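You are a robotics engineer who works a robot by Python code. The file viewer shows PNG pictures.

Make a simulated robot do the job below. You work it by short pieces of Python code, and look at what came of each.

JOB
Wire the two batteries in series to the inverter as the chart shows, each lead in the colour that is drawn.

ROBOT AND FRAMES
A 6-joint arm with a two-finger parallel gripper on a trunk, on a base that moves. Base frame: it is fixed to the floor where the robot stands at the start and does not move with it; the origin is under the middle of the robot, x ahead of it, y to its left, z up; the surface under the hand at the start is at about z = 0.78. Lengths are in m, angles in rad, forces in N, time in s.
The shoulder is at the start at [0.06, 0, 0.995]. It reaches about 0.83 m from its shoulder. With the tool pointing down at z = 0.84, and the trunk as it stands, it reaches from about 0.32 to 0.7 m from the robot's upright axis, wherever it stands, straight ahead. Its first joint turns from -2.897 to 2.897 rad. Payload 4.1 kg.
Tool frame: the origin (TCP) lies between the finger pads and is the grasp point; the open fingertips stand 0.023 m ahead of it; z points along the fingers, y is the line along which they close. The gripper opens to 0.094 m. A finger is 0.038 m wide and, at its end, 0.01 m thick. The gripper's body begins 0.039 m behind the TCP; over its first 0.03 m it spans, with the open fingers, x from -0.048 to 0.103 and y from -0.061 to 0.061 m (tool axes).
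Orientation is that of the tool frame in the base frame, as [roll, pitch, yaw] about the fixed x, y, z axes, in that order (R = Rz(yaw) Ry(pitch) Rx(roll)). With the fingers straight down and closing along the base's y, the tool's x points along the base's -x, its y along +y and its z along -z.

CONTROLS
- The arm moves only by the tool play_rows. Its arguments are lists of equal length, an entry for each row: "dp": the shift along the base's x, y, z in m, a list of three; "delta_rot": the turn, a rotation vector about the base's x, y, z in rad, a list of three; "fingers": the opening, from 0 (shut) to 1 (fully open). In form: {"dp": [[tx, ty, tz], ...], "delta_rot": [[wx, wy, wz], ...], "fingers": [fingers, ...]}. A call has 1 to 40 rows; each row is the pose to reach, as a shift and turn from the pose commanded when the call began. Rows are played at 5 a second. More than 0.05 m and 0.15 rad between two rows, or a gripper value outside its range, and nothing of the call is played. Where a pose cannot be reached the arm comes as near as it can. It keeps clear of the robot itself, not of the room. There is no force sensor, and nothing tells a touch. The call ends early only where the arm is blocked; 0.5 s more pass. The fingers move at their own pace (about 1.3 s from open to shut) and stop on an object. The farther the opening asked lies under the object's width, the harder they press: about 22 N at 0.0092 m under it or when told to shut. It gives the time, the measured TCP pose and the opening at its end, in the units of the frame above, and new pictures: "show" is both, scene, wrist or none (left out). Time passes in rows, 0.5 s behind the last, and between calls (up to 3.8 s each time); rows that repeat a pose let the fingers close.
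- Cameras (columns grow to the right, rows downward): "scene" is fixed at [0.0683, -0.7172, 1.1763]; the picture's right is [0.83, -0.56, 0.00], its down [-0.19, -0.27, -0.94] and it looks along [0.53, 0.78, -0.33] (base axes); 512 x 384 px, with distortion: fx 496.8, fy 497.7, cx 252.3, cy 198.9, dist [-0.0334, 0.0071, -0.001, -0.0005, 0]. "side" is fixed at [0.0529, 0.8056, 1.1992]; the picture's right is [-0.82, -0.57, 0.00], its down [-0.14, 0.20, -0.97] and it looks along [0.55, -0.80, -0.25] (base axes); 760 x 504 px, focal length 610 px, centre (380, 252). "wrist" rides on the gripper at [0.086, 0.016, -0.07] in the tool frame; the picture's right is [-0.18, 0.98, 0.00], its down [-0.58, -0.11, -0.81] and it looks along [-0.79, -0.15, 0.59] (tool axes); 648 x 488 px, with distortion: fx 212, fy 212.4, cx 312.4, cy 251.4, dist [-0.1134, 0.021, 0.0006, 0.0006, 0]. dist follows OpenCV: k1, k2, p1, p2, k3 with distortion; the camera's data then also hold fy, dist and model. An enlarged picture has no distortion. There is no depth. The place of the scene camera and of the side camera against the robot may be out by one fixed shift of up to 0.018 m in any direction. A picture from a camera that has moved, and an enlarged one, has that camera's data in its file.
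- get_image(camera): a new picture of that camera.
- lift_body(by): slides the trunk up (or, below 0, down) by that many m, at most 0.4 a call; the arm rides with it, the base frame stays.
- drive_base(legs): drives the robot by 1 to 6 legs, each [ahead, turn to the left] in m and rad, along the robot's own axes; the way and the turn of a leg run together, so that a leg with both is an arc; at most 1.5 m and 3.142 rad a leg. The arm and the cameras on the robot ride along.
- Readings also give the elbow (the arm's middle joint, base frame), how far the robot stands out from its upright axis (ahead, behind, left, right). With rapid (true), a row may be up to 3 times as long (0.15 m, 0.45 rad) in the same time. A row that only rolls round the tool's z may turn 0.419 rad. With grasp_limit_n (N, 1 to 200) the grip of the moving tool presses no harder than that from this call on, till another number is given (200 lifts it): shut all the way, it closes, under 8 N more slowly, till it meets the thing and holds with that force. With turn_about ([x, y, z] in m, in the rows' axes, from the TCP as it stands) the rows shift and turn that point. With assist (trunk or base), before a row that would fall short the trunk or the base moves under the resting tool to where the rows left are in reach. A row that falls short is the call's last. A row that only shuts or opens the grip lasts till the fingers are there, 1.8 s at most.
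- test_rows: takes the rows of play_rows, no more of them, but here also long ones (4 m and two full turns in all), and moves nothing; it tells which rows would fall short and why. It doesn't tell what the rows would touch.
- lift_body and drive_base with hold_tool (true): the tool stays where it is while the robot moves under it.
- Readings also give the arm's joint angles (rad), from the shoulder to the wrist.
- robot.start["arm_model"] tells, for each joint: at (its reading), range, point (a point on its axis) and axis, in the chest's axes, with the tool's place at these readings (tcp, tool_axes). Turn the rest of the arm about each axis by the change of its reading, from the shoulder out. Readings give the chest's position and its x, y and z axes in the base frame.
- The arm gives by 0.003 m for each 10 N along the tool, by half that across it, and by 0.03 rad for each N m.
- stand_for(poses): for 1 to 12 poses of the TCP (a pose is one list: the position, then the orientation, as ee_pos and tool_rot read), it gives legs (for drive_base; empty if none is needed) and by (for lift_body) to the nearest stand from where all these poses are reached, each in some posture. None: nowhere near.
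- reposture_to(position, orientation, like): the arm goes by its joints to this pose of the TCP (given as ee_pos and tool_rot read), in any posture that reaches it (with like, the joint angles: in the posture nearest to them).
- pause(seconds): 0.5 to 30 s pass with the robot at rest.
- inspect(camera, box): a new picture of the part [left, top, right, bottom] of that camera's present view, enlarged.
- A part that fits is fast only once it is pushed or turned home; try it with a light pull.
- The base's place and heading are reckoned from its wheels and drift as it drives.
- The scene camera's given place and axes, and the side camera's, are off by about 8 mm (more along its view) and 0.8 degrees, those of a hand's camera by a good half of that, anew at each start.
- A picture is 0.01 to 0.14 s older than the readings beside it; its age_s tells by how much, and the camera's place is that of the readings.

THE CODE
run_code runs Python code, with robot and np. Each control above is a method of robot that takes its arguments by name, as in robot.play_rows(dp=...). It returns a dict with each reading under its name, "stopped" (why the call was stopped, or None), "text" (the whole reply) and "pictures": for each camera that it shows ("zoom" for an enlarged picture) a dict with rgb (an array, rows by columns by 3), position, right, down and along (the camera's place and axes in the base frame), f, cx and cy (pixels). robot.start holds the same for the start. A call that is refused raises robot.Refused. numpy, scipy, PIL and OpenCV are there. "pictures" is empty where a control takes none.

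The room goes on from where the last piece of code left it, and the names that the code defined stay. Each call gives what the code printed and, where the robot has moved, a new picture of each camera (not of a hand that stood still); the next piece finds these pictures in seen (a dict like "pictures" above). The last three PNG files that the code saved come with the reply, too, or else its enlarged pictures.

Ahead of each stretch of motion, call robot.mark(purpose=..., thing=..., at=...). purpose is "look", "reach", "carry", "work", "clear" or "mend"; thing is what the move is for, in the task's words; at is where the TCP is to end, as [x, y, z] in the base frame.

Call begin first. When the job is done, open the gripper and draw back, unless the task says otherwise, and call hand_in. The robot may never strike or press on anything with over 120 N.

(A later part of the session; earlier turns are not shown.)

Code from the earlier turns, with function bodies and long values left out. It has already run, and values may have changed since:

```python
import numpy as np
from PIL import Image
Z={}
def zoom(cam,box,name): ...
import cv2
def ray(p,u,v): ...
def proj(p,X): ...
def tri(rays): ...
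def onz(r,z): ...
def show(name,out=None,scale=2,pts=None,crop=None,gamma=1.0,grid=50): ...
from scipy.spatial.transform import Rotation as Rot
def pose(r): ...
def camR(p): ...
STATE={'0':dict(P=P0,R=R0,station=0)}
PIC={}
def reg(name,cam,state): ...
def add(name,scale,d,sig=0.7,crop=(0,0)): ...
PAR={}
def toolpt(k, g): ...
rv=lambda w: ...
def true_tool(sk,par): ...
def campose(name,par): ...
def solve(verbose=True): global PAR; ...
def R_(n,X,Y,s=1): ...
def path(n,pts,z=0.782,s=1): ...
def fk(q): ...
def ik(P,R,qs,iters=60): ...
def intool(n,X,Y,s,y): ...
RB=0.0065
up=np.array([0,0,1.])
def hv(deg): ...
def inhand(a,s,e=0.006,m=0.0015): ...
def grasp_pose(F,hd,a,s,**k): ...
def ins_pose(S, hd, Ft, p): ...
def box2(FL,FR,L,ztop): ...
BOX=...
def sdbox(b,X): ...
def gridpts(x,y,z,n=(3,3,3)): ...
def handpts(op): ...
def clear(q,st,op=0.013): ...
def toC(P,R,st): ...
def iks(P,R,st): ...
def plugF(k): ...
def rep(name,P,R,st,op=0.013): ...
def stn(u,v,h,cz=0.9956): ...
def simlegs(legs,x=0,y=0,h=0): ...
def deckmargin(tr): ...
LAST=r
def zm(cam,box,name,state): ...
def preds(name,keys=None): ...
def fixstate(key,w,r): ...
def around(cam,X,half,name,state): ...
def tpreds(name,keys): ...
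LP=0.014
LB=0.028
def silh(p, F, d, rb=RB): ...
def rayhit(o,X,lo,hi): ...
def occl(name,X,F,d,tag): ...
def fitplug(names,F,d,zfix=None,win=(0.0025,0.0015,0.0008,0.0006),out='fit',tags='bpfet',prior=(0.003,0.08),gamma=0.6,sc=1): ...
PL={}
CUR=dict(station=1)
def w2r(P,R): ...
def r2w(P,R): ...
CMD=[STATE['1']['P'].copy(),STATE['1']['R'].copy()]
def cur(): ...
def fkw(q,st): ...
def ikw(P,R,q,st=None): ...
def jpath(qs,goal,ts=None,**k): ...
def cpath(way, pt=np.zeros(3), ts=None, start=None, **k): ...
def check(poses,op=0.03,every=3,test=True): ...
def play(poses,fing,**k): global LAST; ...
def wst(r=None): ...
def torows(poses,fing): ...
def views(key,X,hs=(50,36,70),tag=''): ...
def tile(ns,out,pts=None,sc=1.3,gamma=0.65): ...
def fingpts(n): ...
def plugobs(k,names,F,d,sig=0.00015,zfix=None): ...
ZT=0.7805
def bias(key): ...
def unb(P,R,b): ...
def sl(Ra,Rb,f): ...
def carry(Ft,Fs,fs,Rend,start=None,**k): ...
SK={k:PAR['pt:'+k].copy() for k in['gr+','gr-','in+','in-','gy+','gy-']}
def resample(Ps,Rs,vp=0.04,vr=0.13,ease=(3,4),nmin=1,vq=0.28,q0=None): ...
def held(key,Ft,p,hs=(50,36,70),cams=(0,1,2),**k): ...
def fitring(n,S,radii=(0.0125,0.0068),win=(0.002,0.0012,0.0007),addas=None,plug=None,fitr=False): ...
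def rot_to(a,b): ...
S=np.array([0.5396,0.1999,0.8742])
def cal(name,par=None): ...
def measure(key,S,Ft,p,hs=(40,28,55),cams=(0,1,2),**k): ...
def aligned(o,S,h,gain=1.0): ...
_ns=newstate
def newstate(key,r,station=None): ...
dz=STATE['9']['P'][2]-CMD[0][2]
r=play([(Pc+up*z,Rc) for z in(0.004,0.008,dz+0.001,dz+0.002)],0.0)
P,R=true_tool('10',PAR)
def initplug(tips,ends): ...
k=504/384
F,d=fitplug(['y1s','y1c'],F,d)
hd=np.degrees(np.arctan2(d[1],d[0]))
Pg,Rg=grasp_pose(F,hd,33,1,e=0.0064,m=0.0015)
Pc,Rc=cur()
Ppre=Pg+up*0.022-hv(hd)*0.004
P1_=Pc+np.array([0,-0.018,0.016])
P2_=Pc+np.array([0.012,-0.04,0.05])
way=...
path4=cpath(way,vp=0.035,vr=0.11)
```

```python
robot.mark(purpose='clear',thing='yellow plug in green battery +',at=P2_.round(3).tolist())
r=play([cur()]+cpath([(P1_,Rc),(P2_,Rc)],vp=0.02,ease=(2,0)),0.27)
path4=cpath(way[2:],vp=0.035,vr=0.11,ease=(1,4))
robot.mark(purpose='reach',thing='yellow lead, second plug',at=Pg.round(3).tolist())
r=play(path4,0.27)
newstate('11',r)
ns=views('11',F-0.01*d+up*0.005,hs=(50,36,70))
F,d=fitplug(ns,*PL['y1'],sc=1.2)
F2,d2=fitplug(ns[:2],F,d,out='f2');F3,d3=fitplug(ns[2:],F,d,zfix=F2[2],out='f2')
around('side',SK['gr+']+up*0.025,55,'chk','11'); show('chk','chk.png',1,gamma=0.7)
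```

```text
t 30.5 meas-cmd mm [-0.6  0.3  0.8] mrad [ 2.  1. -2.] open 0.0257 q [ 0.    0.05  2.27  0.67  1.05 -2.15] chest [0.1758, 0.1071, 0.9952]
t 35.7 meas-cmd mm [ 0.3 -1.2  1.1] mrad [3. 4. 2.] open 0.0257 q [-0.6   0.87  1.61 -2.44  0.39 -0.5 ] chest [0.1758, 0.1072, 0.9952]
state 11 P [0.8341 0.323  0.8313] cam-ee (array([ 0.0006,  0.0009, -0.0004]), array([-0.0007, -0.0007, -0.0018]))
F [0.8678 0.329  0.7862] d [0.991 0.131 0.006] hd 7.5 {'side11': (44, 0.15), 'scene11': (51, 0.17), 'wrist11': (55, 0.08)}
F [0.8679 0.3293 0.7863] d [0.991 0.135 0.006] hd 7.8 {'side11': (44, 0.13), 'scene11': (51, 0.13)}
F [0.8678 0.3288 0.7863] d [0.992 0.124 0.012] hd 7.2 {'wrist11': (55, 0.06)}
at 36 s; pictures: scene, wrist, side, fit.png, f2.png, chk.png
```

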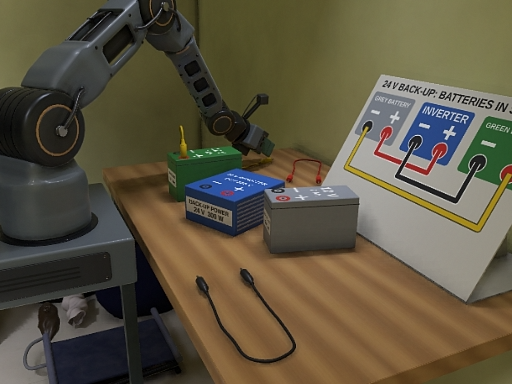

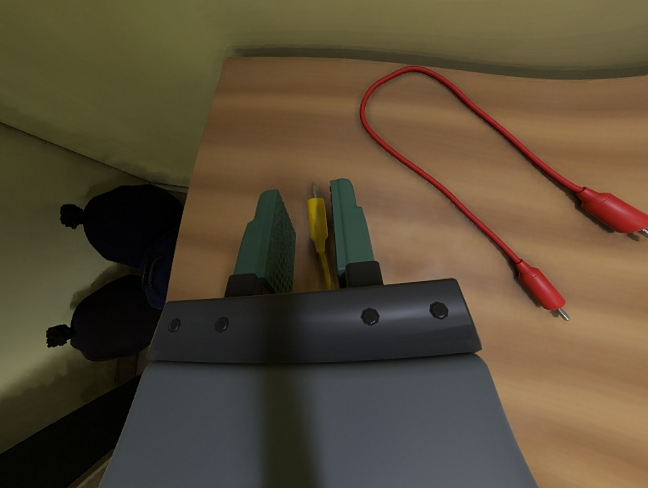

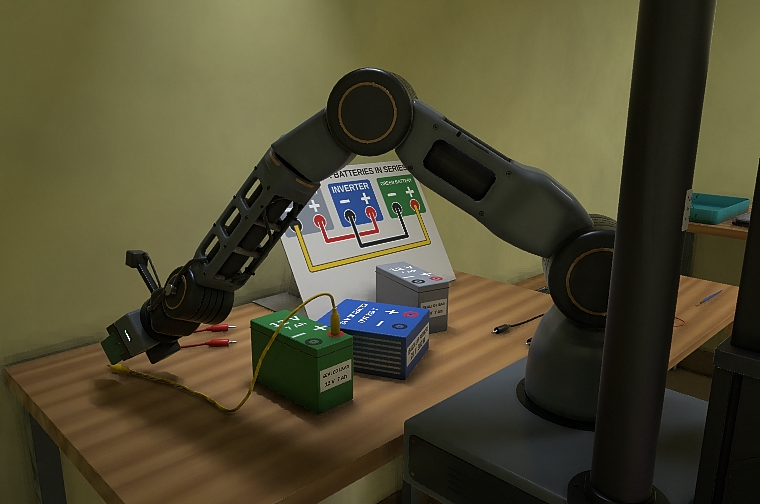

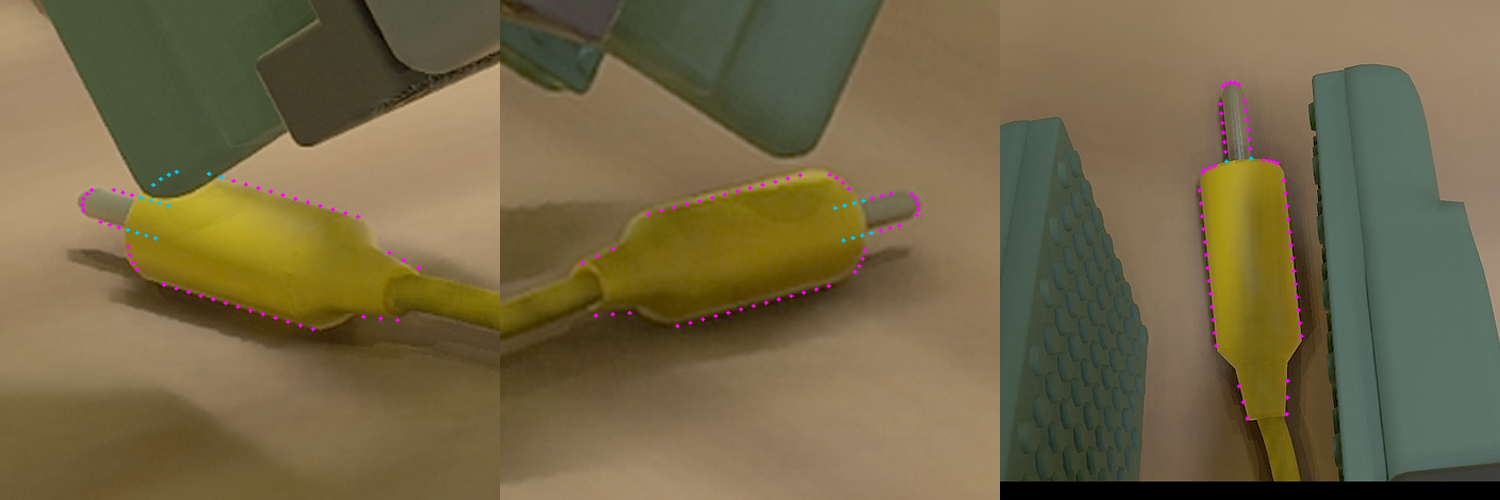

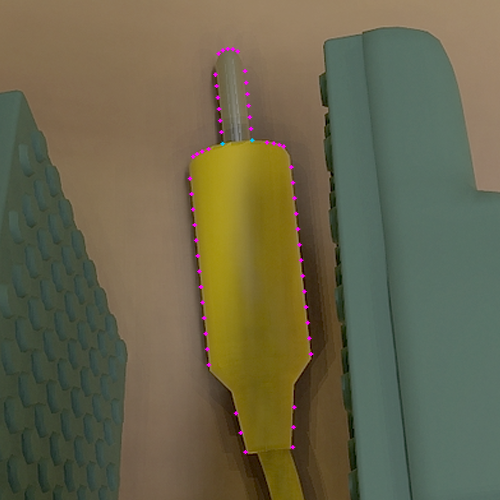

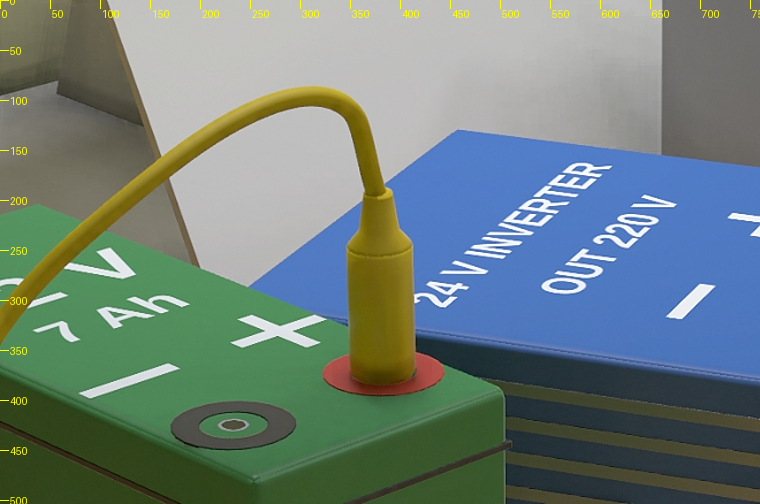

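```python
F=np.array([0.8678,0.3289,0.7865]);hd=7.4
Pg,Rg=grasp_pose(F,hd,33,1,e=0.0064,m=0.0015)
b=bias('11'); print(b[0]); b=(b[0]*0.7,np.eye(3))
tgt=unb(Pg,Rg,b)
r=play(cpath([(tgt[0]+up*0.010,tgt[1]),tgt],vp=0.008,ease=(1,3)),0.25)
r=play([cur()],0.0)
newstate('12',r)
o=held('12',*inhand(33,1,e=0.0064,m=0.0015),cams=(2,),prior=(0.001,0.02),sc=1.3)
Ft,pt_=o[0]*[1,0,1],o[1]*[1,0,1]
SK={k:(PAR['pt:'+k].copy() if k!='gr+' else SK[k]) for k in SK}
Pi,Ri=ins_pose(SK['gy-'],90,Ft,pt_)
Fc=cur()[0]+cur()[1]@Ft
path5=carry(Ft,[Fc+[-0.003,0,0.03],(0.868,0.305,0.885),(0.85,0.215,0.955),(0.755,0.075,0.965),(0.635,-0.04,0.94),SK['gy-']+up*0.022],[0.02,0.16,0.4,0.68,0.93,1],Ri,vp=0.032,vr=0.1)
print(len(path5));check(path5,op=0.013,every=3)
```

```text
[ 0.00059887 -0.00076586  0.00092254]
t 37.0 meas-cmd mm [-0.8  0.1  0.8] mrad [1. 4. 1.] open 0.0232 q [-0.6   0.92  1.58 -2.48  0.41 -0.45] chest [0.1758, 0.1072, 0.9952]
t 37.8 meas-cmd mm [-0.7  0.2  0.7] mrad [1. 4. 1.] open 0.011 q [-0.6   0.92  1.57 -2.48  0.41 -0.45] chest [0.1758, 0.1072, 0.9952]
state 12 P [0.8366 0.3238 0.8091] cam-ee (array([ 0.0008, -0.0013,  0.001 ]), array([ 0.0006, -0.0013, -0.    ]))
F [0.8673 0.3284 0.7869] d [ 0.993  0.121 -0.005] hd 6.9 {'wrist12': (20, 0.05)}
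in hand [-0.0015  0.0006  0.0382] [0.543 0.01  0.84 ] a 32.9 C2 margin 0.0017
29
0 [0.836 0.325 0.816] [-0.6   0.9   1.59 -2.46  0.4  -0.47]  [(0.0067, 'fing', 'table'), (0.0225, 'body', 'table')]
3 [0.837 0.321 0.871] [-0.6   0.78  1.58 -1.92  0.27 -0.89]  [(0.0603, 'fing', 'table'), (0.0807, 'body', 'table')]
6 [0.841 0.304 0.91 ] [-0.56  0.7   1.53 -1.08  0.25 -1.61]  [(0.0964, 'body', 'green'), (0.0972, 'fing', 'table')]
9 [0.84  0.265 0.958] [-0.48  0.61  1.47 -0.33  0.42 -2.2 ]  [(0.1087, 'cam', 'wall'), (0.1253, 'body', 'green')]
12 [0.831 0.206 0.99 ] [-0.35  0.56  1.41  0.    0.66 -2.35]  [(0.0934, 'cam', 'wall'), (0.1181, 'cam', 'chart')]
15 [0.796 0.134 0.998] [-0.19  0.48  1.48  0.2   0.84 -2.4 ]  [(0.0643, 'cam', 'chart'), (0.1089, 'cam', 'wall')]
18 [0.746 0.061 1.001] [-0.    0.41  1.57  0.34  1.02 -2.41]  [(0.0769, 'cam', 'chart'), (0.0885, 'fing', 'chart')]
21 [ 0.686 -0.01   0.991] [ 0.21  0.39  1.65  0.42  1.2  -2.42]  [(0.109, 'cam', 'chart'), (0.1125, 'fing', 'chart')]
24 [ 0.619 -0.071  0.965] [ 0.42  0.4   1.73  0.45  1.32 -2.43]  [(0.0614, 'fing', 'grey'), (0.0987, 'cam', 'grey')]
27 [ 0.579 -0.095  0.931] [ 0.52  0.44  1.81  0.44  1.31 -2.48]  [(0.0288, 'fing', 'grey'), (0.0769, 'body', 'grey')]
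28 [ 0.575 -0.098  0.928] [ 0.53  0.44  1.82  0.44  1.31 -2.49]  [(0.0249, 'fing', 'grey'), (0.0726, 'body', 'grey')]
every row is in reach
at 38 s; pictures: scene, wrist, side, fit.png
```

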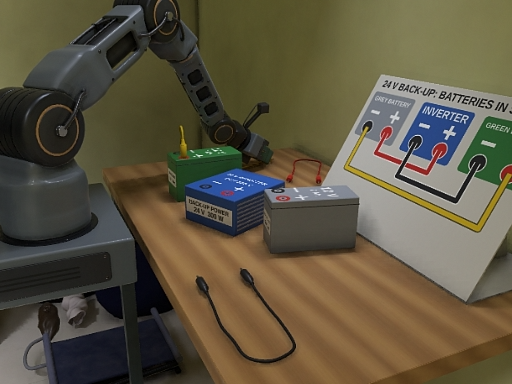

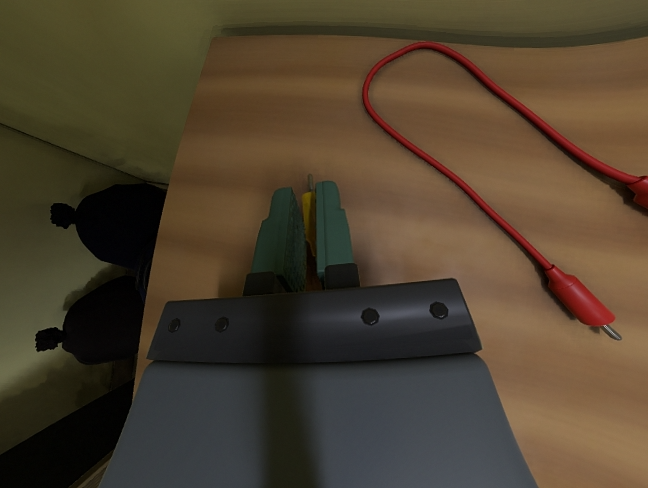

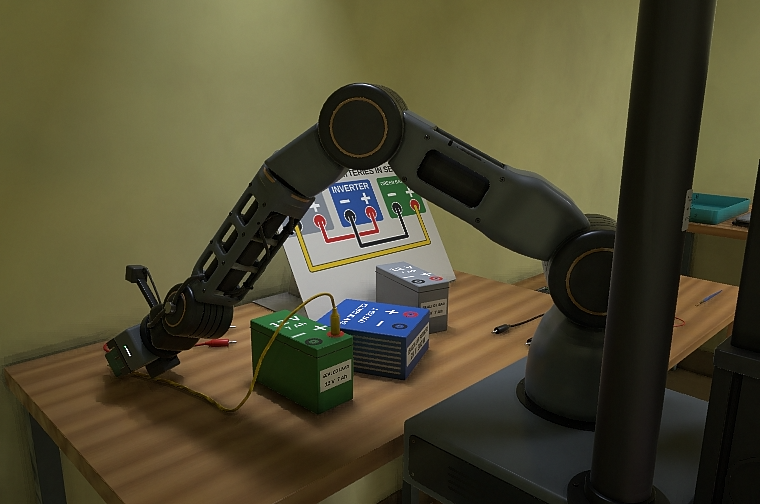

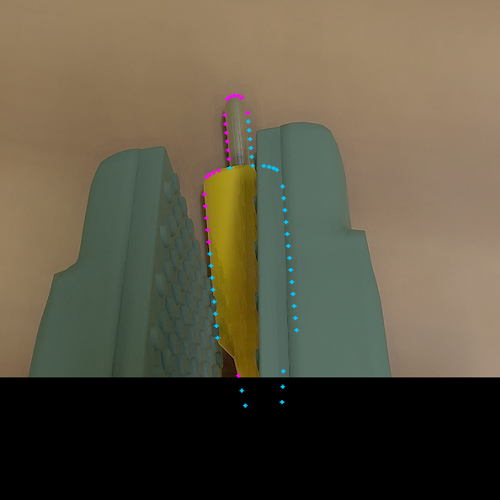

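```python
robot.mark(purpose='carry',thing='yellow lead, second plug to grey battery -',at=Pi.round(3).tolist())
r=play(path5[:18],0.0)
```

```text
t 41.9 meas-cmd mm [-0.3  0.8  0.9] mrad [ 1. -4.  2.] open 0.011 q [-0.07  0.43  1.54  0.3   0.96 -2.42] chest [0.1758, 0.1073, 0.9952]
at 42 s; pictures: scene, wrist, side
```

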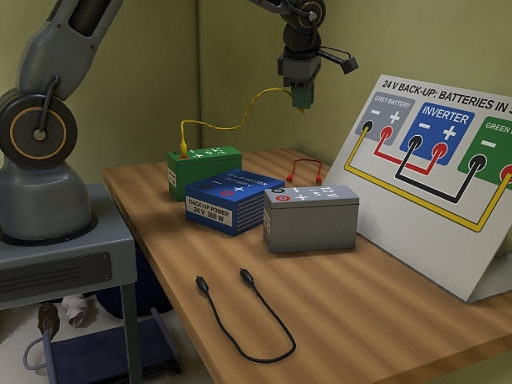

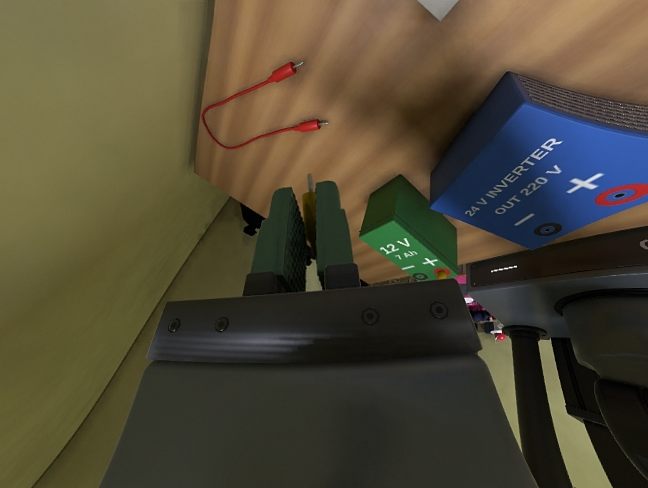

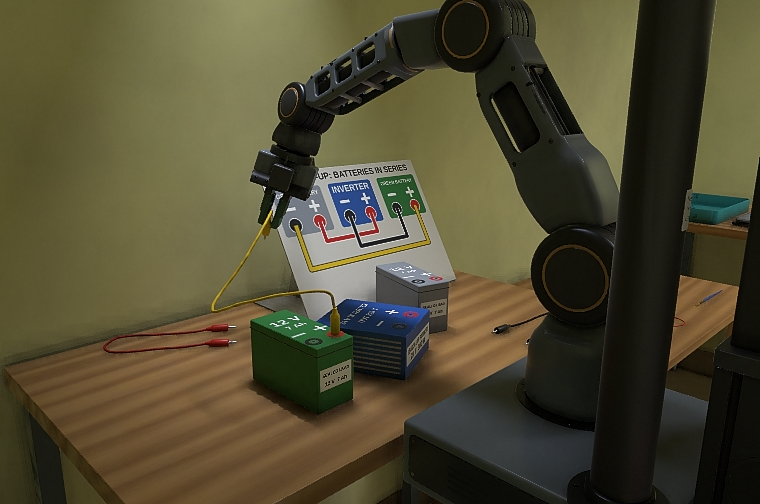

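```python
newstate('13',r); zm('wrist',[250,45,360,140],'r13','13')
r=play(path5[18:],0.0)
newstate('14',r)
S=SK['gy-']
o=measure('14',S,Ft,pt_,sc=1.4,win=(0.003,0.002,0.0012,0.0008,0.0006))
```

```text
state 13 P [0.7629 0.0833 1.002 ] cam-ee (array([-0.0002, -0.0017,  0.0008]), array([-0.001 , -0.0008,  0.0023]))
t 44.5 meas-cmd mm [-1.1  0.2 -0.9] mrad [-2. -1. -3.] open 0.011 q [ 0.53  0.44  1.82  0.44  1.31 -2.48] chest [0.174, 0.1073, 0.9956]
state 14 P [ 0.5759 -0.1     0.9266] cam-ee (array([ 0.0014, -0.0012,  0.0001]), array([-0.0003,  0.0019,  0.0003]))
ring side14  [ 0.5748 -0.0754  0.8742] 96 med px 0.26 
ring scene14  [ 0.5743 -0.0767  0.8742] 93 med px 0.16 
ring wrist14  [ 0.5743 -0.0778  0.8742] 88 med px 0.28 
F [ 0.5747 -0.0752  0.8957] d [-0.003 -0.017 -1.   ] hd -100.4 {'side14': (49, 0.12), 'scene14': (20, 0.15), 'wrist14': (20, 0.09)}
in hand [-0.0026 -0.0002  0.0385] [0.556 0.003 0.831] a 33.7 C2 margin 0.0009
tip - socket mm [-0.2  0.4  7.4] face [-0.2  0.6 21.4] tilt deg 1.0
   side14 offs [-0.1 -0.1  0.1]
   scene14 offs [0.  0.1 0.3]
   wrist14 offs [0.4 0.4 0.8]
at 45 s; pictures: scene, wrist, side, fit.png
```

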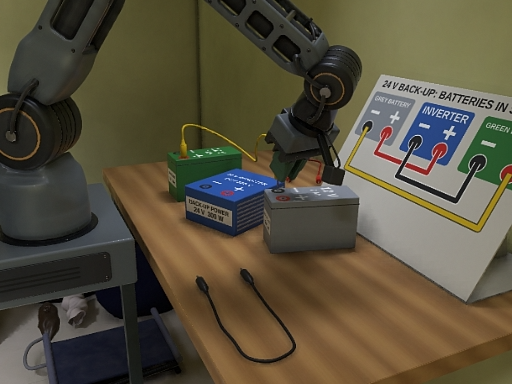

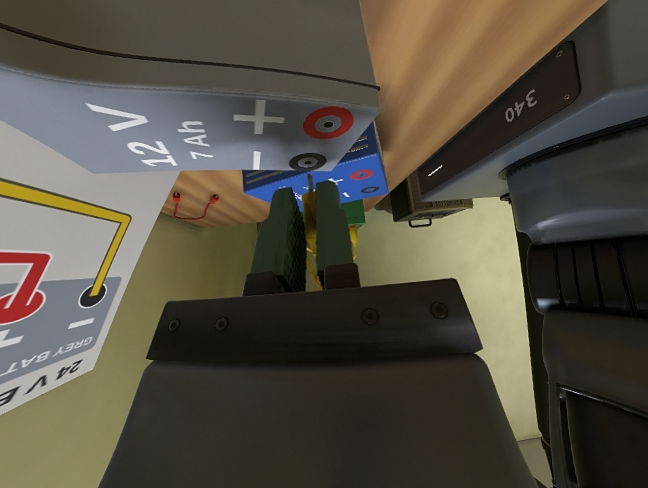

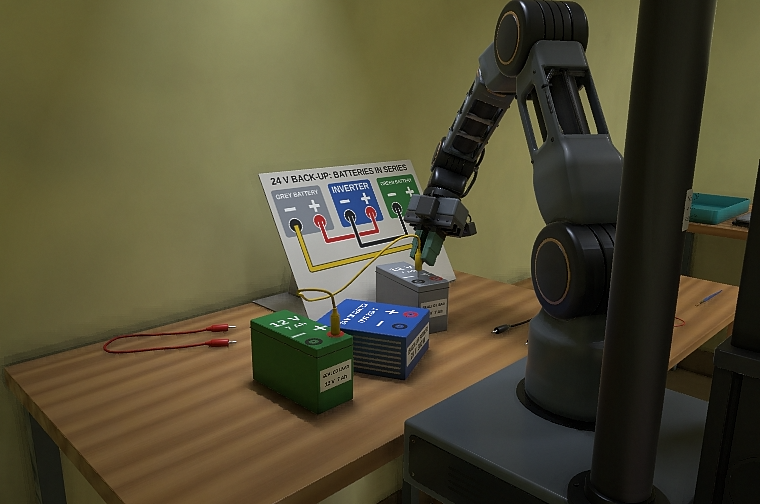

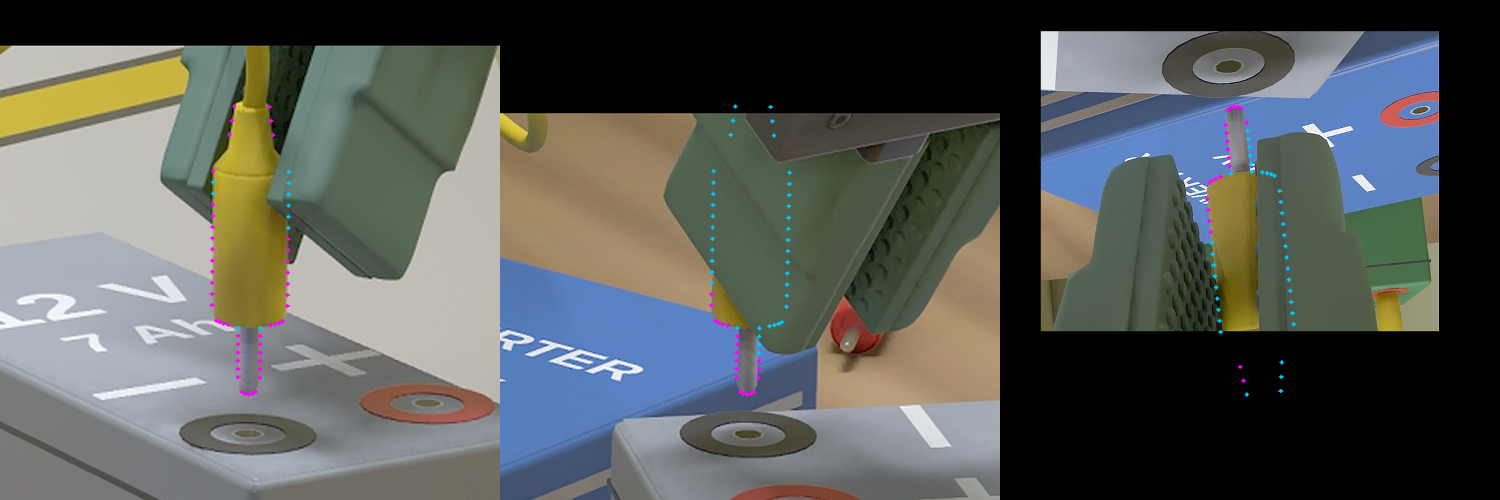

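```python
robot.mark(purpose='work',thing='press yellow plug into grey battery -',at=Pi.round(3).tolist())
r=play([aligned(o,S,h,gain=0) for h in(0.005,0.0025,0.0005,-0.0015,-0.004,-0.006)],0.0)
newstate('15',r)
o2=measure('15',S,o[0],o[1],sc=1.2,tags='bft')
```

```text
t 46.2 meas-cmd mm [-0.8 -0.3  1.3] mrad [-2. -1. -3.] open 0.011 q [ 0.53  0.46  1.82  0.44  1.28 -2.5 ] chest [0.1739, 0.1074, 0.9957]
state 15 P [ 0.576  -0.0997  0.9161] cam-ee (array([0.0006, 0.0009, 0.0014]), array([0.0026, 0.0021, 0.0009]))
ring side15  [ 0.5748 -0.0754  0.8742] 93 med px 0.30 
ring scene15  [ 0.5742 -0.0768  0.8742] 84 med px 0.20 
ring wrist15  [ 0.5744 -0.0756  0.8742] 69 med px 0.32 
F [ 0.5749 -0.0758  0.8845] d [-0.006 -0.014 -1.   ] hd -112.2 {'side15': (31, 0.1), 'scene15': (6, 0.06), 'wrist15': (8, 0.08)}
in hand [-0.0015 -0.0002  0.0385] [0.554 0.006 0.833] a 33.6 C2 margin 0.0016
tip - socket mm [-0.1 -0.2 -3.7] face [-0.  -0.  10.3] tilt deg 0.9
   side15 offs [-0.1 -0.1  0.1]
   scene15 offs [0.  0.2 0.4]
   wrist15 offs [ 0.5 -0.1 -0.1]
at 46 s; pictures: scene, wrist, side, fit.png
```

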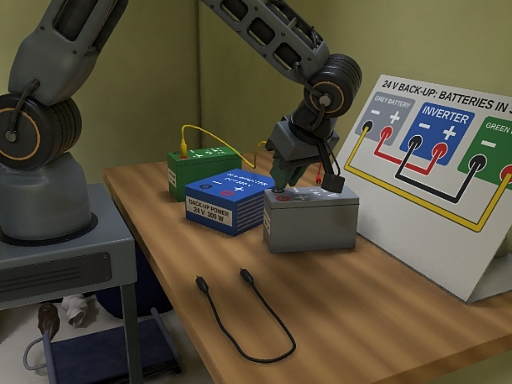

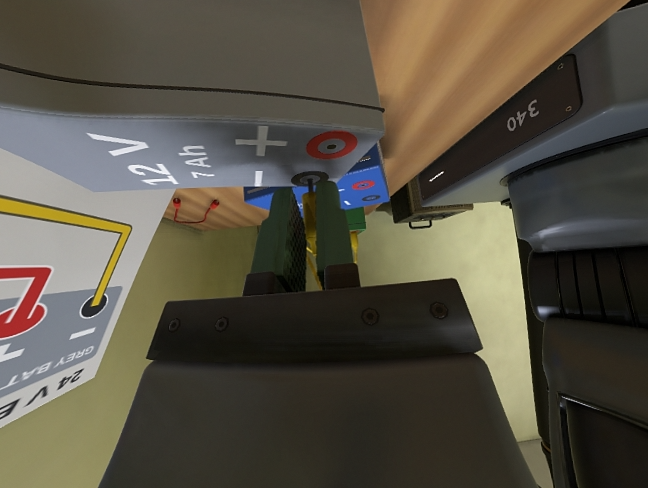

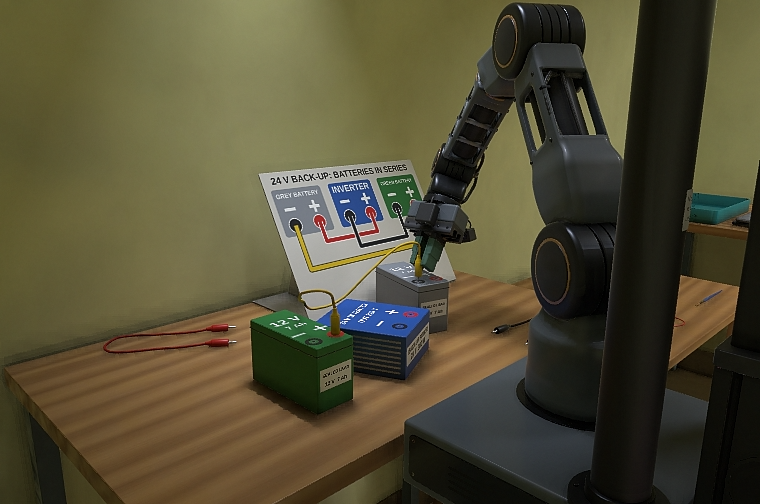

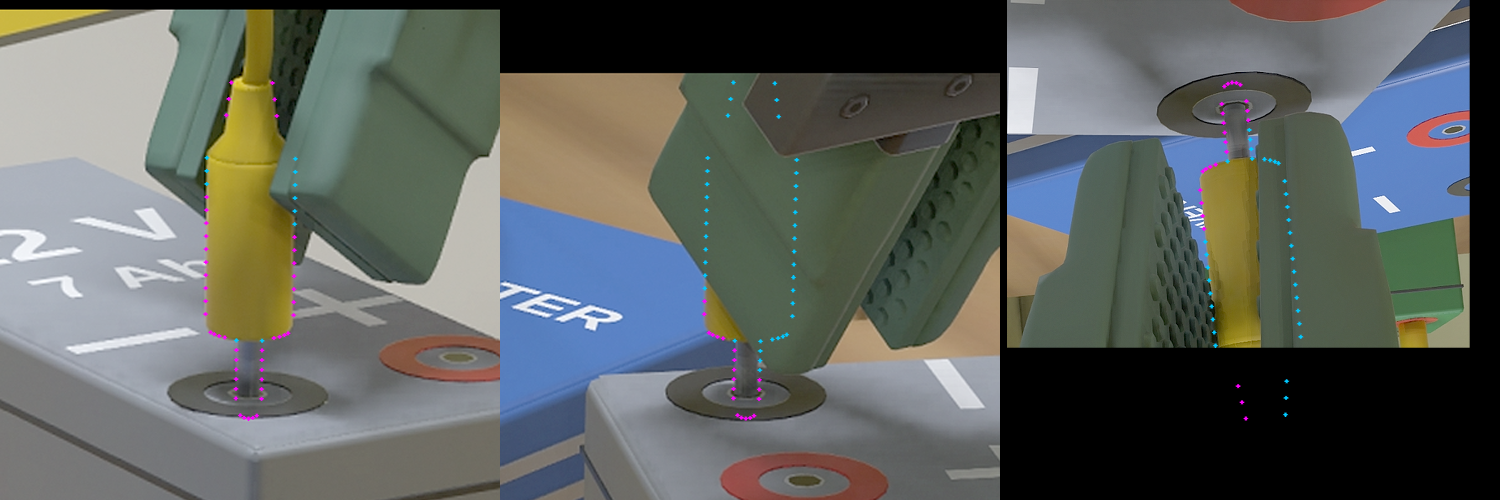

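```python
r=play([aligned(o,S,h,gain=0) for h in(-0.009,-0.012,-0.015,-0.018,-0.0195)],0.0)
newstate('16',r)
P,R=true_tool('16',PAR)
o3=measure('16',S,R.T@(S+up*0.0005-P),R.T@-up,sc=1.2,tags='bft')
```

```text
t 47.4 meas-cmd mm [-1.3 -1.2  4.9] mrad [ 5. -1. -3.] open 0.011 q [ 0.53  0.49  1.82  0.45  1.26 -2.51] chest [0.1736, 0.1076, 0.9957]
state 16 P [ 0.5754 -0.1007  0.9056] cam-ee (array([0.0004, 0.0008, 0.0001]), array([ 0.0005,  0.0003, -0.0006]))
ring side16  [ 0.5748 -0.0754  0.8742] 39 med px 0.17 
ring scene16  [ 0.5743 -0.0768  0.8742] 22 med px 0.27 
ring lost wrist16
F [ 0.5753 -0.0766  0.8728] d [ 0.11  -0.189 -0.976] hd -59.9 {'side16': (34, 0.13), 'scene16': (7, 0.37), 'wrist16': (9, 0.32)}
in hand [-0.0008 -0.0012  0.0397] [ 0.692 -0.109  0.714] a 44.1 C2 margin -0.0017
tip - socket mm [  1.9  -3.4 -15.1] face [ 0.4 -0.7 -1.4] tilt deg 12.6
   side16 offs [-0.1 -0.1  0.1]
   scene16 offs [-0.   0.2  0.3]
   wrist16 offs [0. 0. 0.]
at 47 s; pictures: scene, wrist, side, fit.png
```

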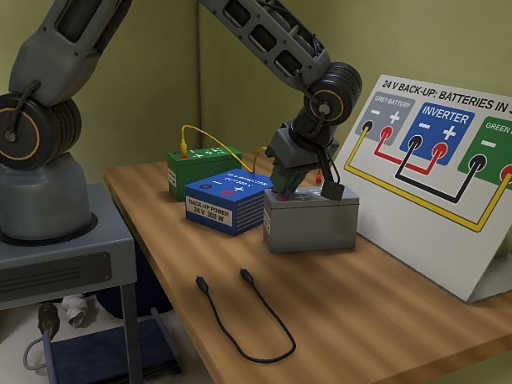

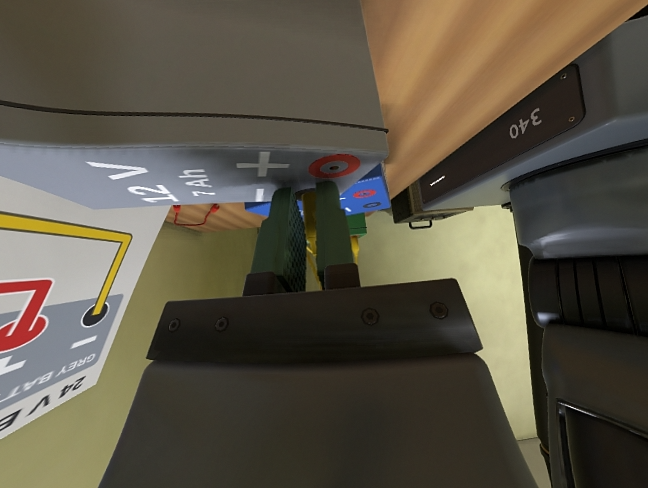

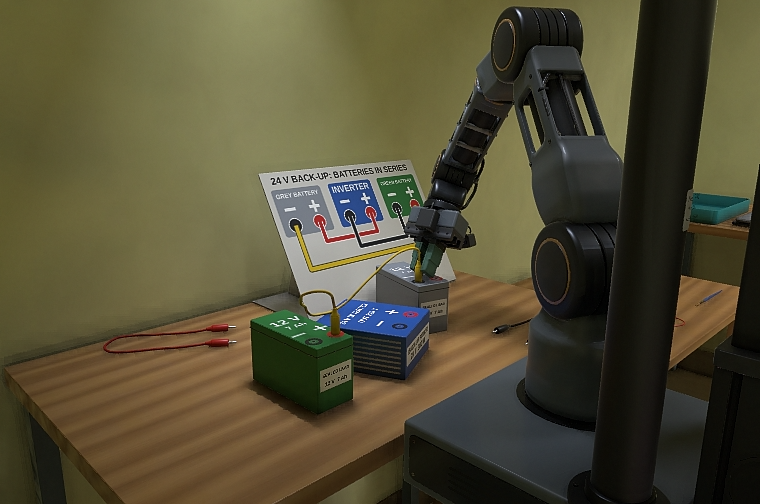

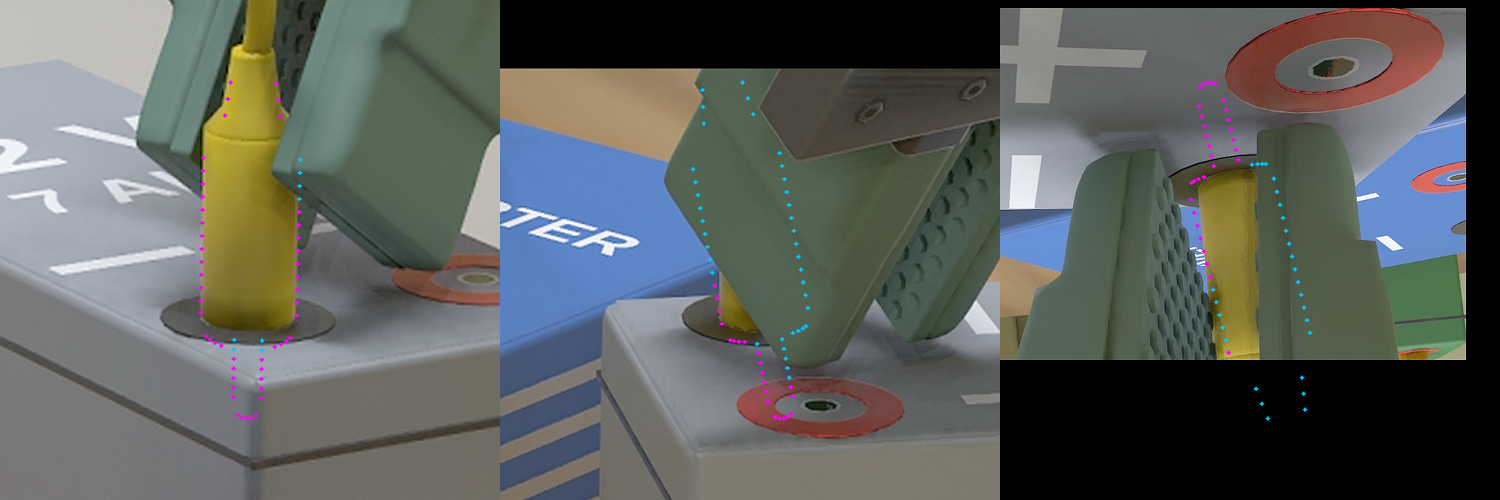

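```python
def seat(ns,S,out='seat.png',gamma=0.6):
    tiles=[]
    for n in ns:
        p=cal(n); c=proj(p,S+up*0.017); ppm=p['f']/((S-p['position'])@p['along']); k=500/(0.056*ppm)
        A=np.array([[k,0,250-k*c[0]],[0,k,250-k*c[1]]]); im=cv2.warpAffine((255*(p['rgb']/255.)**gamma).astype(np.uint8),A,(500,500),flags=cv2.INTER_CUBIC)
        v=(p['position']-S)*[1,1,0]; a0=np.arctan2(v[1],v[0])
        for h,rr in((0,RB-0.0002),(LB,RB),(0.039,0.0028),(0,0.012)):
            for a in a0+np.radians(np.arange(-90,91,20)):
                X=S+up*h+rr*np.array([np.cos(a),np.sin(a),0]); cv2.circle(im,tuple(int(round(z*16)) for z in A@np.r_[proj(p,X),1]),16,(0,255,255),-1,cv2.LINE_AA,4)
        tiles.append(im)
    Image.fromarray(np.hstack(tiles)).save(out)
def pull(key,prev,S,thing,extra=0.002):
    Pc,Rc=cur(); dz=STATE[prev]['P'][2]-CMD[0][2]; print('lag',round(dz,4))
    robot.mark(purpose='work',thing=thing,at=(Pc+up*(dz+extra)).round(3).tolist())
    r=play([(Pc+up*z,Rc) for z in(dz*0.6,dz+extra*0.5,dz+extra)],0.0); newstate(key,r)
    return views(key,S+up*0.017,hs=(40,28,0))
ns=pull('17','16',S,'light pull on yellow plug in grey battery -')
seat(['side16','side17','scene17'],S)
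```

```text
lag 0.005
t 48.1 meas-cmd mm [-1.1 -0.9 -1.8] mrad [-1.  2. -1.] open 0.011 q [ 0.53  0.48  1.82  0.44  1.26 -2.51] chest [0.1741, 0.1073, 0.9954]
state 17 P [ 0.5757 -0.1001  0.9064] cam-ee (array([0.0006, 0.0015, 0.0011]), array([-0.0001,  0.0028,  0.0014]))
at 48 s; pictures: scene, wrist, side, seat.png
```

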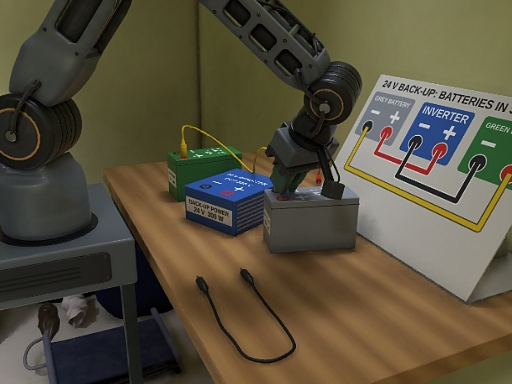

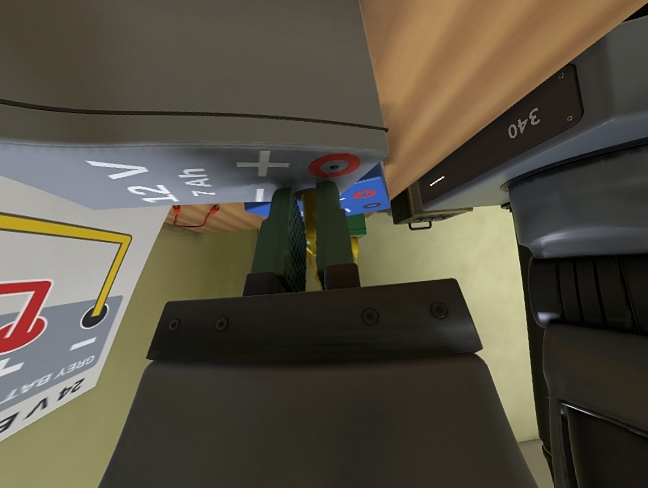

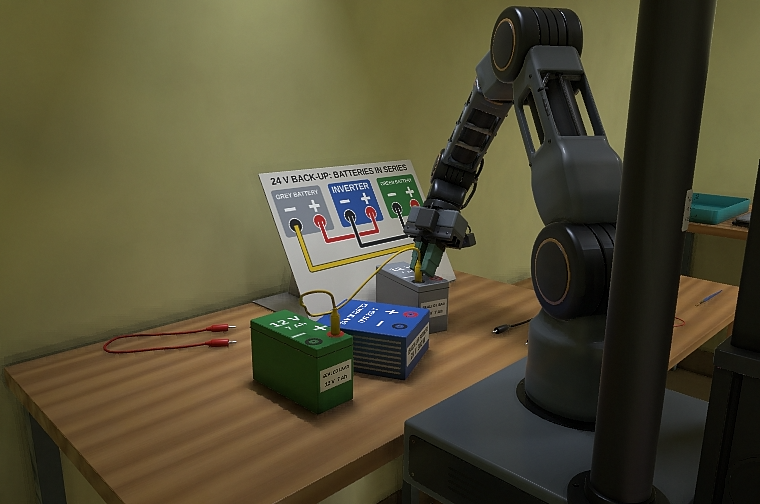

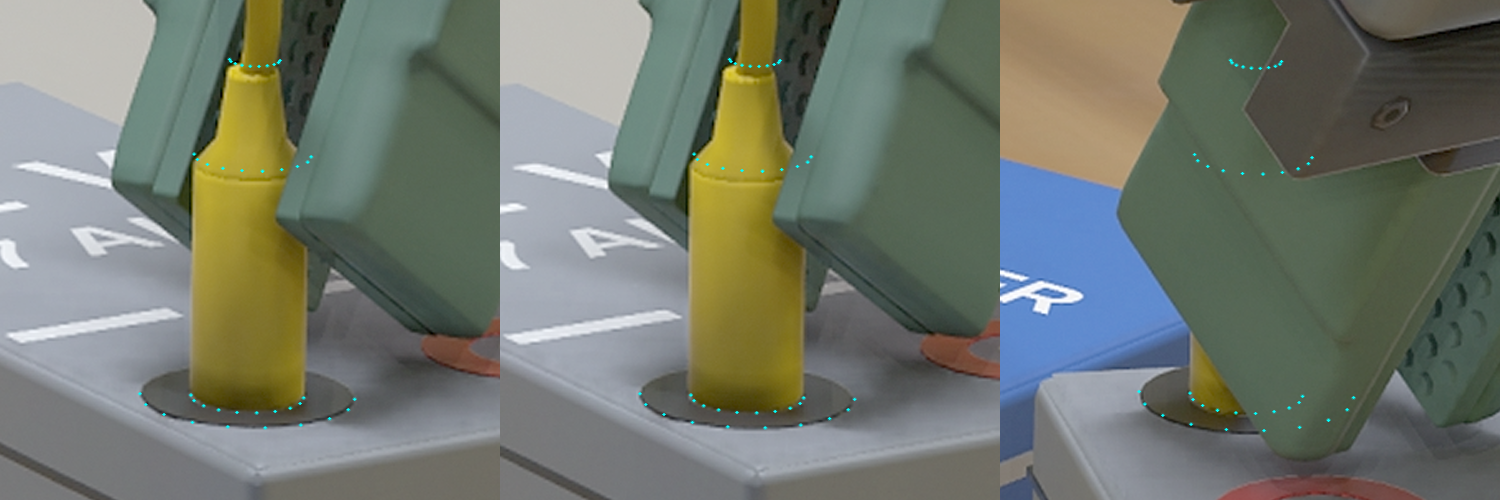

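```python
zm('side',[280,225,440,331],'ys','17'); zm('scene',[165,110,305,215],'yc','17')
tile(['ys','yc'],'v.png',sc=1.1)
for k in('r1','r2'):
    F,hd=plugF(k); PL[k]=fitplug(['rz','yz2','r13'],F,hv(hd),out='fit'+k)
```

```text
F [0.7984 0.1638 0.7867] d [-0.741 -0.672 -0.004] hd -137.8 {'rz': (59, 0.07), 'yz2': (59, 0.17), 'r13': (54, 0.11)}
F [0.8517 0.1169 0.7869] d [-0.648 -0.762 -0.005] hd -130.4 {'rz': (58, 0.09), 'yz2': (57, 0.17), 'r13': (55, 0.34)}
at 48 s; pictures: v.png, fitr1.png, fitr2.png
```

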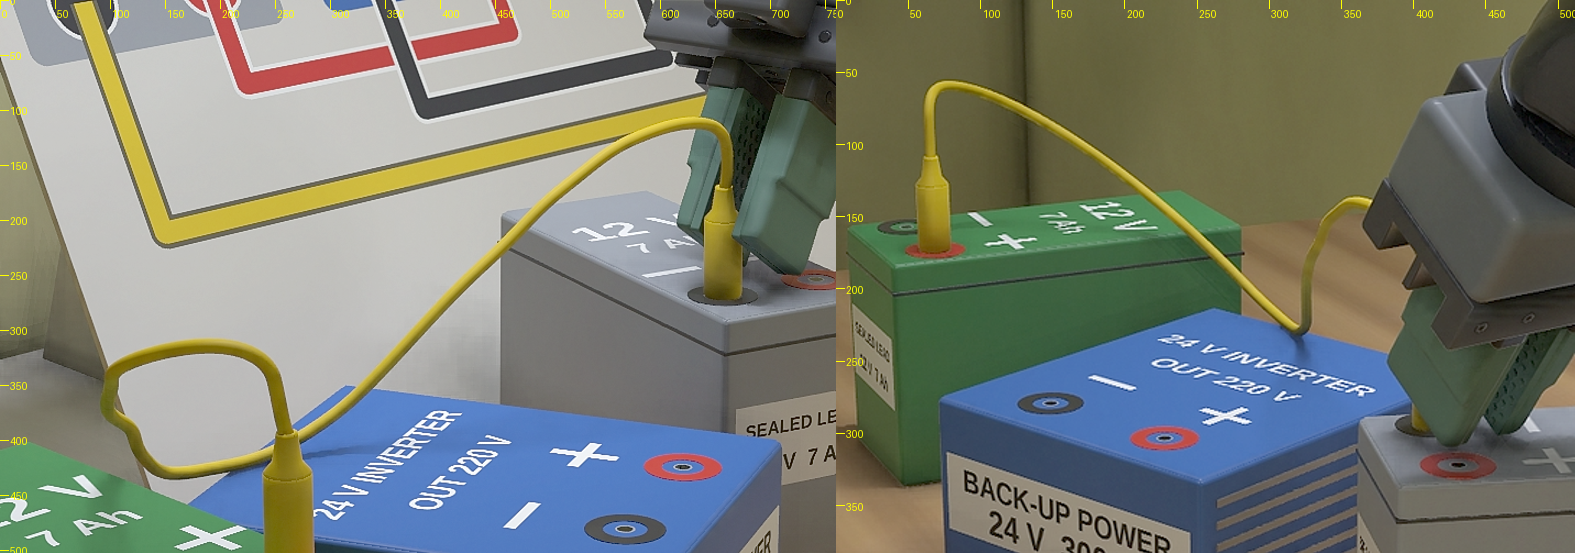

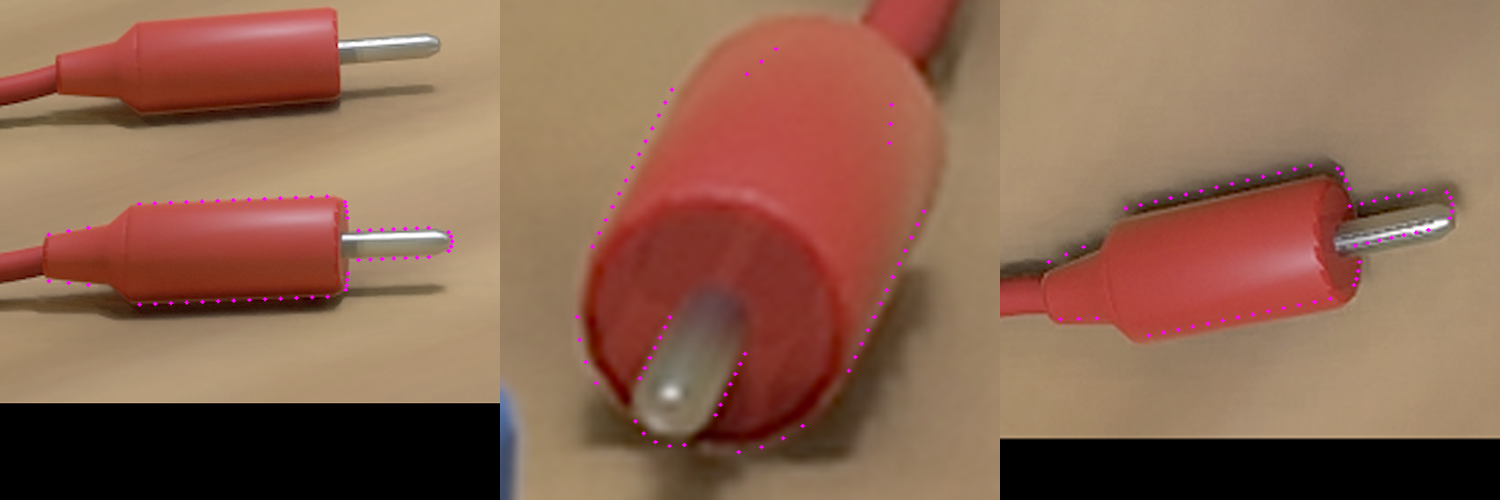

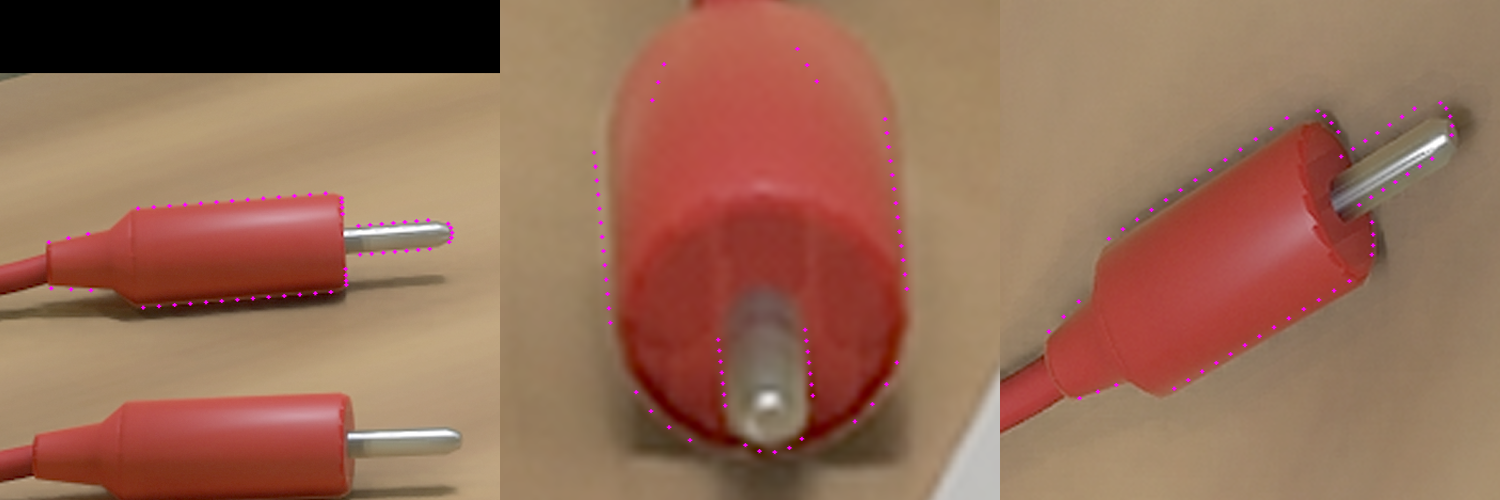

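```python
k2=1.1*504/384
def trace(na,A,sa,nb,B,sb):
    B=np.array(B,float); Bd=np.vstack([np.linspace(B[i],B[i+1],12,endpoint=False) for i in range(len(B)-1)]); rb=[R_(nb,x,y,sb) for x,y in Bd]; out=[]
    for x,y in A:
        ra=R_(na,x,y,sa); c=[tri([ra,r_]) for r_ in rb]; e=np.array([z[1][0] for z in c]); j=np.argmin(e); out.append(c[j][0]); 
    return np.array(out)
C1=trace('ys',[(290,380),(270,360),(220,345),(160,350),(115,372),(110,405),(135,435),(150,465)],1.1,'yc',[(931-836,155),(934-836,100),(948-836,85),(1000-836,100),(1100-836,160),(1200-836,245),(1270-836,310),(1298-836,332)],k2)
L=onz(R_('yc',1299-836,333,k2),0.853); print(C1.round(3),L.round(3))
G=np.array([0.5747,-0.076,0]); nrm=np.cross((L-G)*[1,1,0],up)
C2=[]
for x,y in[(725,150),(690,122),(620,145),(540,210),(450,295),(370,380),(310,430),(250,460)]:
    o_,d_=R_('ys',x,y,1.1); C2.append(o_+d_*((G-o_)@nrm)/(d_@nrm))
C2=np.array(C2);print(C2.round(3))
dens=lambda A,n=5: np.vstack([np.linspace(A[i],A[i+1],n) for i in range(len(A)-1)])
G2=np.array([0.5396,0.1999,0])
CAB={'ycab':np.vstack([dens(np.vstack([[G+up*0.913],C2,[L]])),dens(np.array([G2+up*0.913,G2+[0.005,-0.005,0.938],G2*0.7+L*[.3,.3,0]+up*0.925,L]),10)]),
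     'yplug':np.vstack([np.linspace(G+up*0.876,G+up*0.91,6),np.linspace(G2+up*0.876,G2+up*0.91,6)])}
from scipy.spatial.distance import cdist
def clear(q,st,op=0.013):
    x,y,h,cz=st; Rb=rv([0,0,h]); tb=np.array([x,y,cz]); p,r,pts,axs=fk(q); W=lambda X: X@Rb.T+tb
    parts={k:(W(v@r.T+p),0) for k,v in handpts(op).items()}
    parts['wrist']=(W(np.linspace(p-r[:,2]*0.11,pts[5],4)),0.043)
    parts['fore']=(W(np.linspace(pts[5],pts[4]-axs[4]*0.1,10)),0.04)
    B=dict(BOX); B['deck']=(W(np.array([0,0.048,-0.21])),Rb,np.array([0.178,0.149,0.04])); B['sh']=(W(np.array([0.06,0,-0.06])),Rb,np.array([0.06,0.06,0.12]))
    out=[]
    for k,(X,rad) in parts.items():
        for n,b in B.items(): out.append((round(float(sdbox(b,X).min()-rad),3),k,n))
        for n,c in CAB.items(): out.append((round(float(cdist(X,c).min()-rad-(0.0065 if 'plug' in n else 0.002)),3),k,n))
    return sorted(out)
F,d=PL['r1']; hd=np.degrees(np.arctan2(d[1],d[0]))
Pg,Rg=grasp_pose(F,hd,90,-1,e=0.0058,m=0.0035); Ppre=Pg+up*0.025
Pc,Rc=cur(); P1_=Pc+np.array([0,-0.018,0.016]); P2_=Pc+np.array([0.0,-0.036,0.05])
qa=ikw(P2_,Rc,LAST['joint angles']); qb=ikw(Ppre,Rg,[-0.3,1,0,1.1,0,1,2.5]); print(qa.round(2),qb.round(2))
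def roll(R,a): return R@rv([0,0,a])
qm1=ikw(np.array([0.61,-0.07,1.02]),sl(Rc,Rg,0)@np.eye(3),qa)
Rdown=lambda yaw: rv([0,0,yaw])@np.diag([-1.,1,-1])
qm1=ikw(np.array([0.60,-0.05,1.015]),Rdown(np.radians(45)),[0.3,0.2,0,1.8,0,1.3,-1]); qm2=ikw(np.array([0.74,0.11,0.985]),Rdown(np.radians(-75)),[0,0.5,0,1.5,0,1.2,1.2]); print(qm1.round(2),qm2.round(2))
```

```text
[[0.605 0.118 0.891]
 [0.595 0.139 0.905]
 [0.552 0.211 0.936]
 [0.575 0.208 0.929]
 [0.573 0.228 0.929]
 [0.613 0.187 0.901]
 [0.628 0.16  0.881]
 [0.64  0.14  0.864]] [0.636 0.084 0.853]
[[ 0.575 -0.075  0.925]
 [ 0.58  -0.061  0.936]
 [ 0.59  -0.035  0.932]
 [ 0.602 -0.006  0.915]
 [ 0.614  0.026  0.893]
 [ 0.624  0.054  0.87 ]
 [ 0.632  0.075  0.858]
 [ 0.64   0.095  0.852]]
[ 0.59  0.47  0.    1.68  0.41  1.43 -2.48] [-0.31  0.97  0.    1.12 -0.    1.05  2.54]
[ 0.21  0.13  0.    1.88 -0.    1.14 -1.17] [-0.2   0.5   0.    1.45 -0.    1.19  1.33]
at 48 s; pictures: none, as the robot has not moved
```

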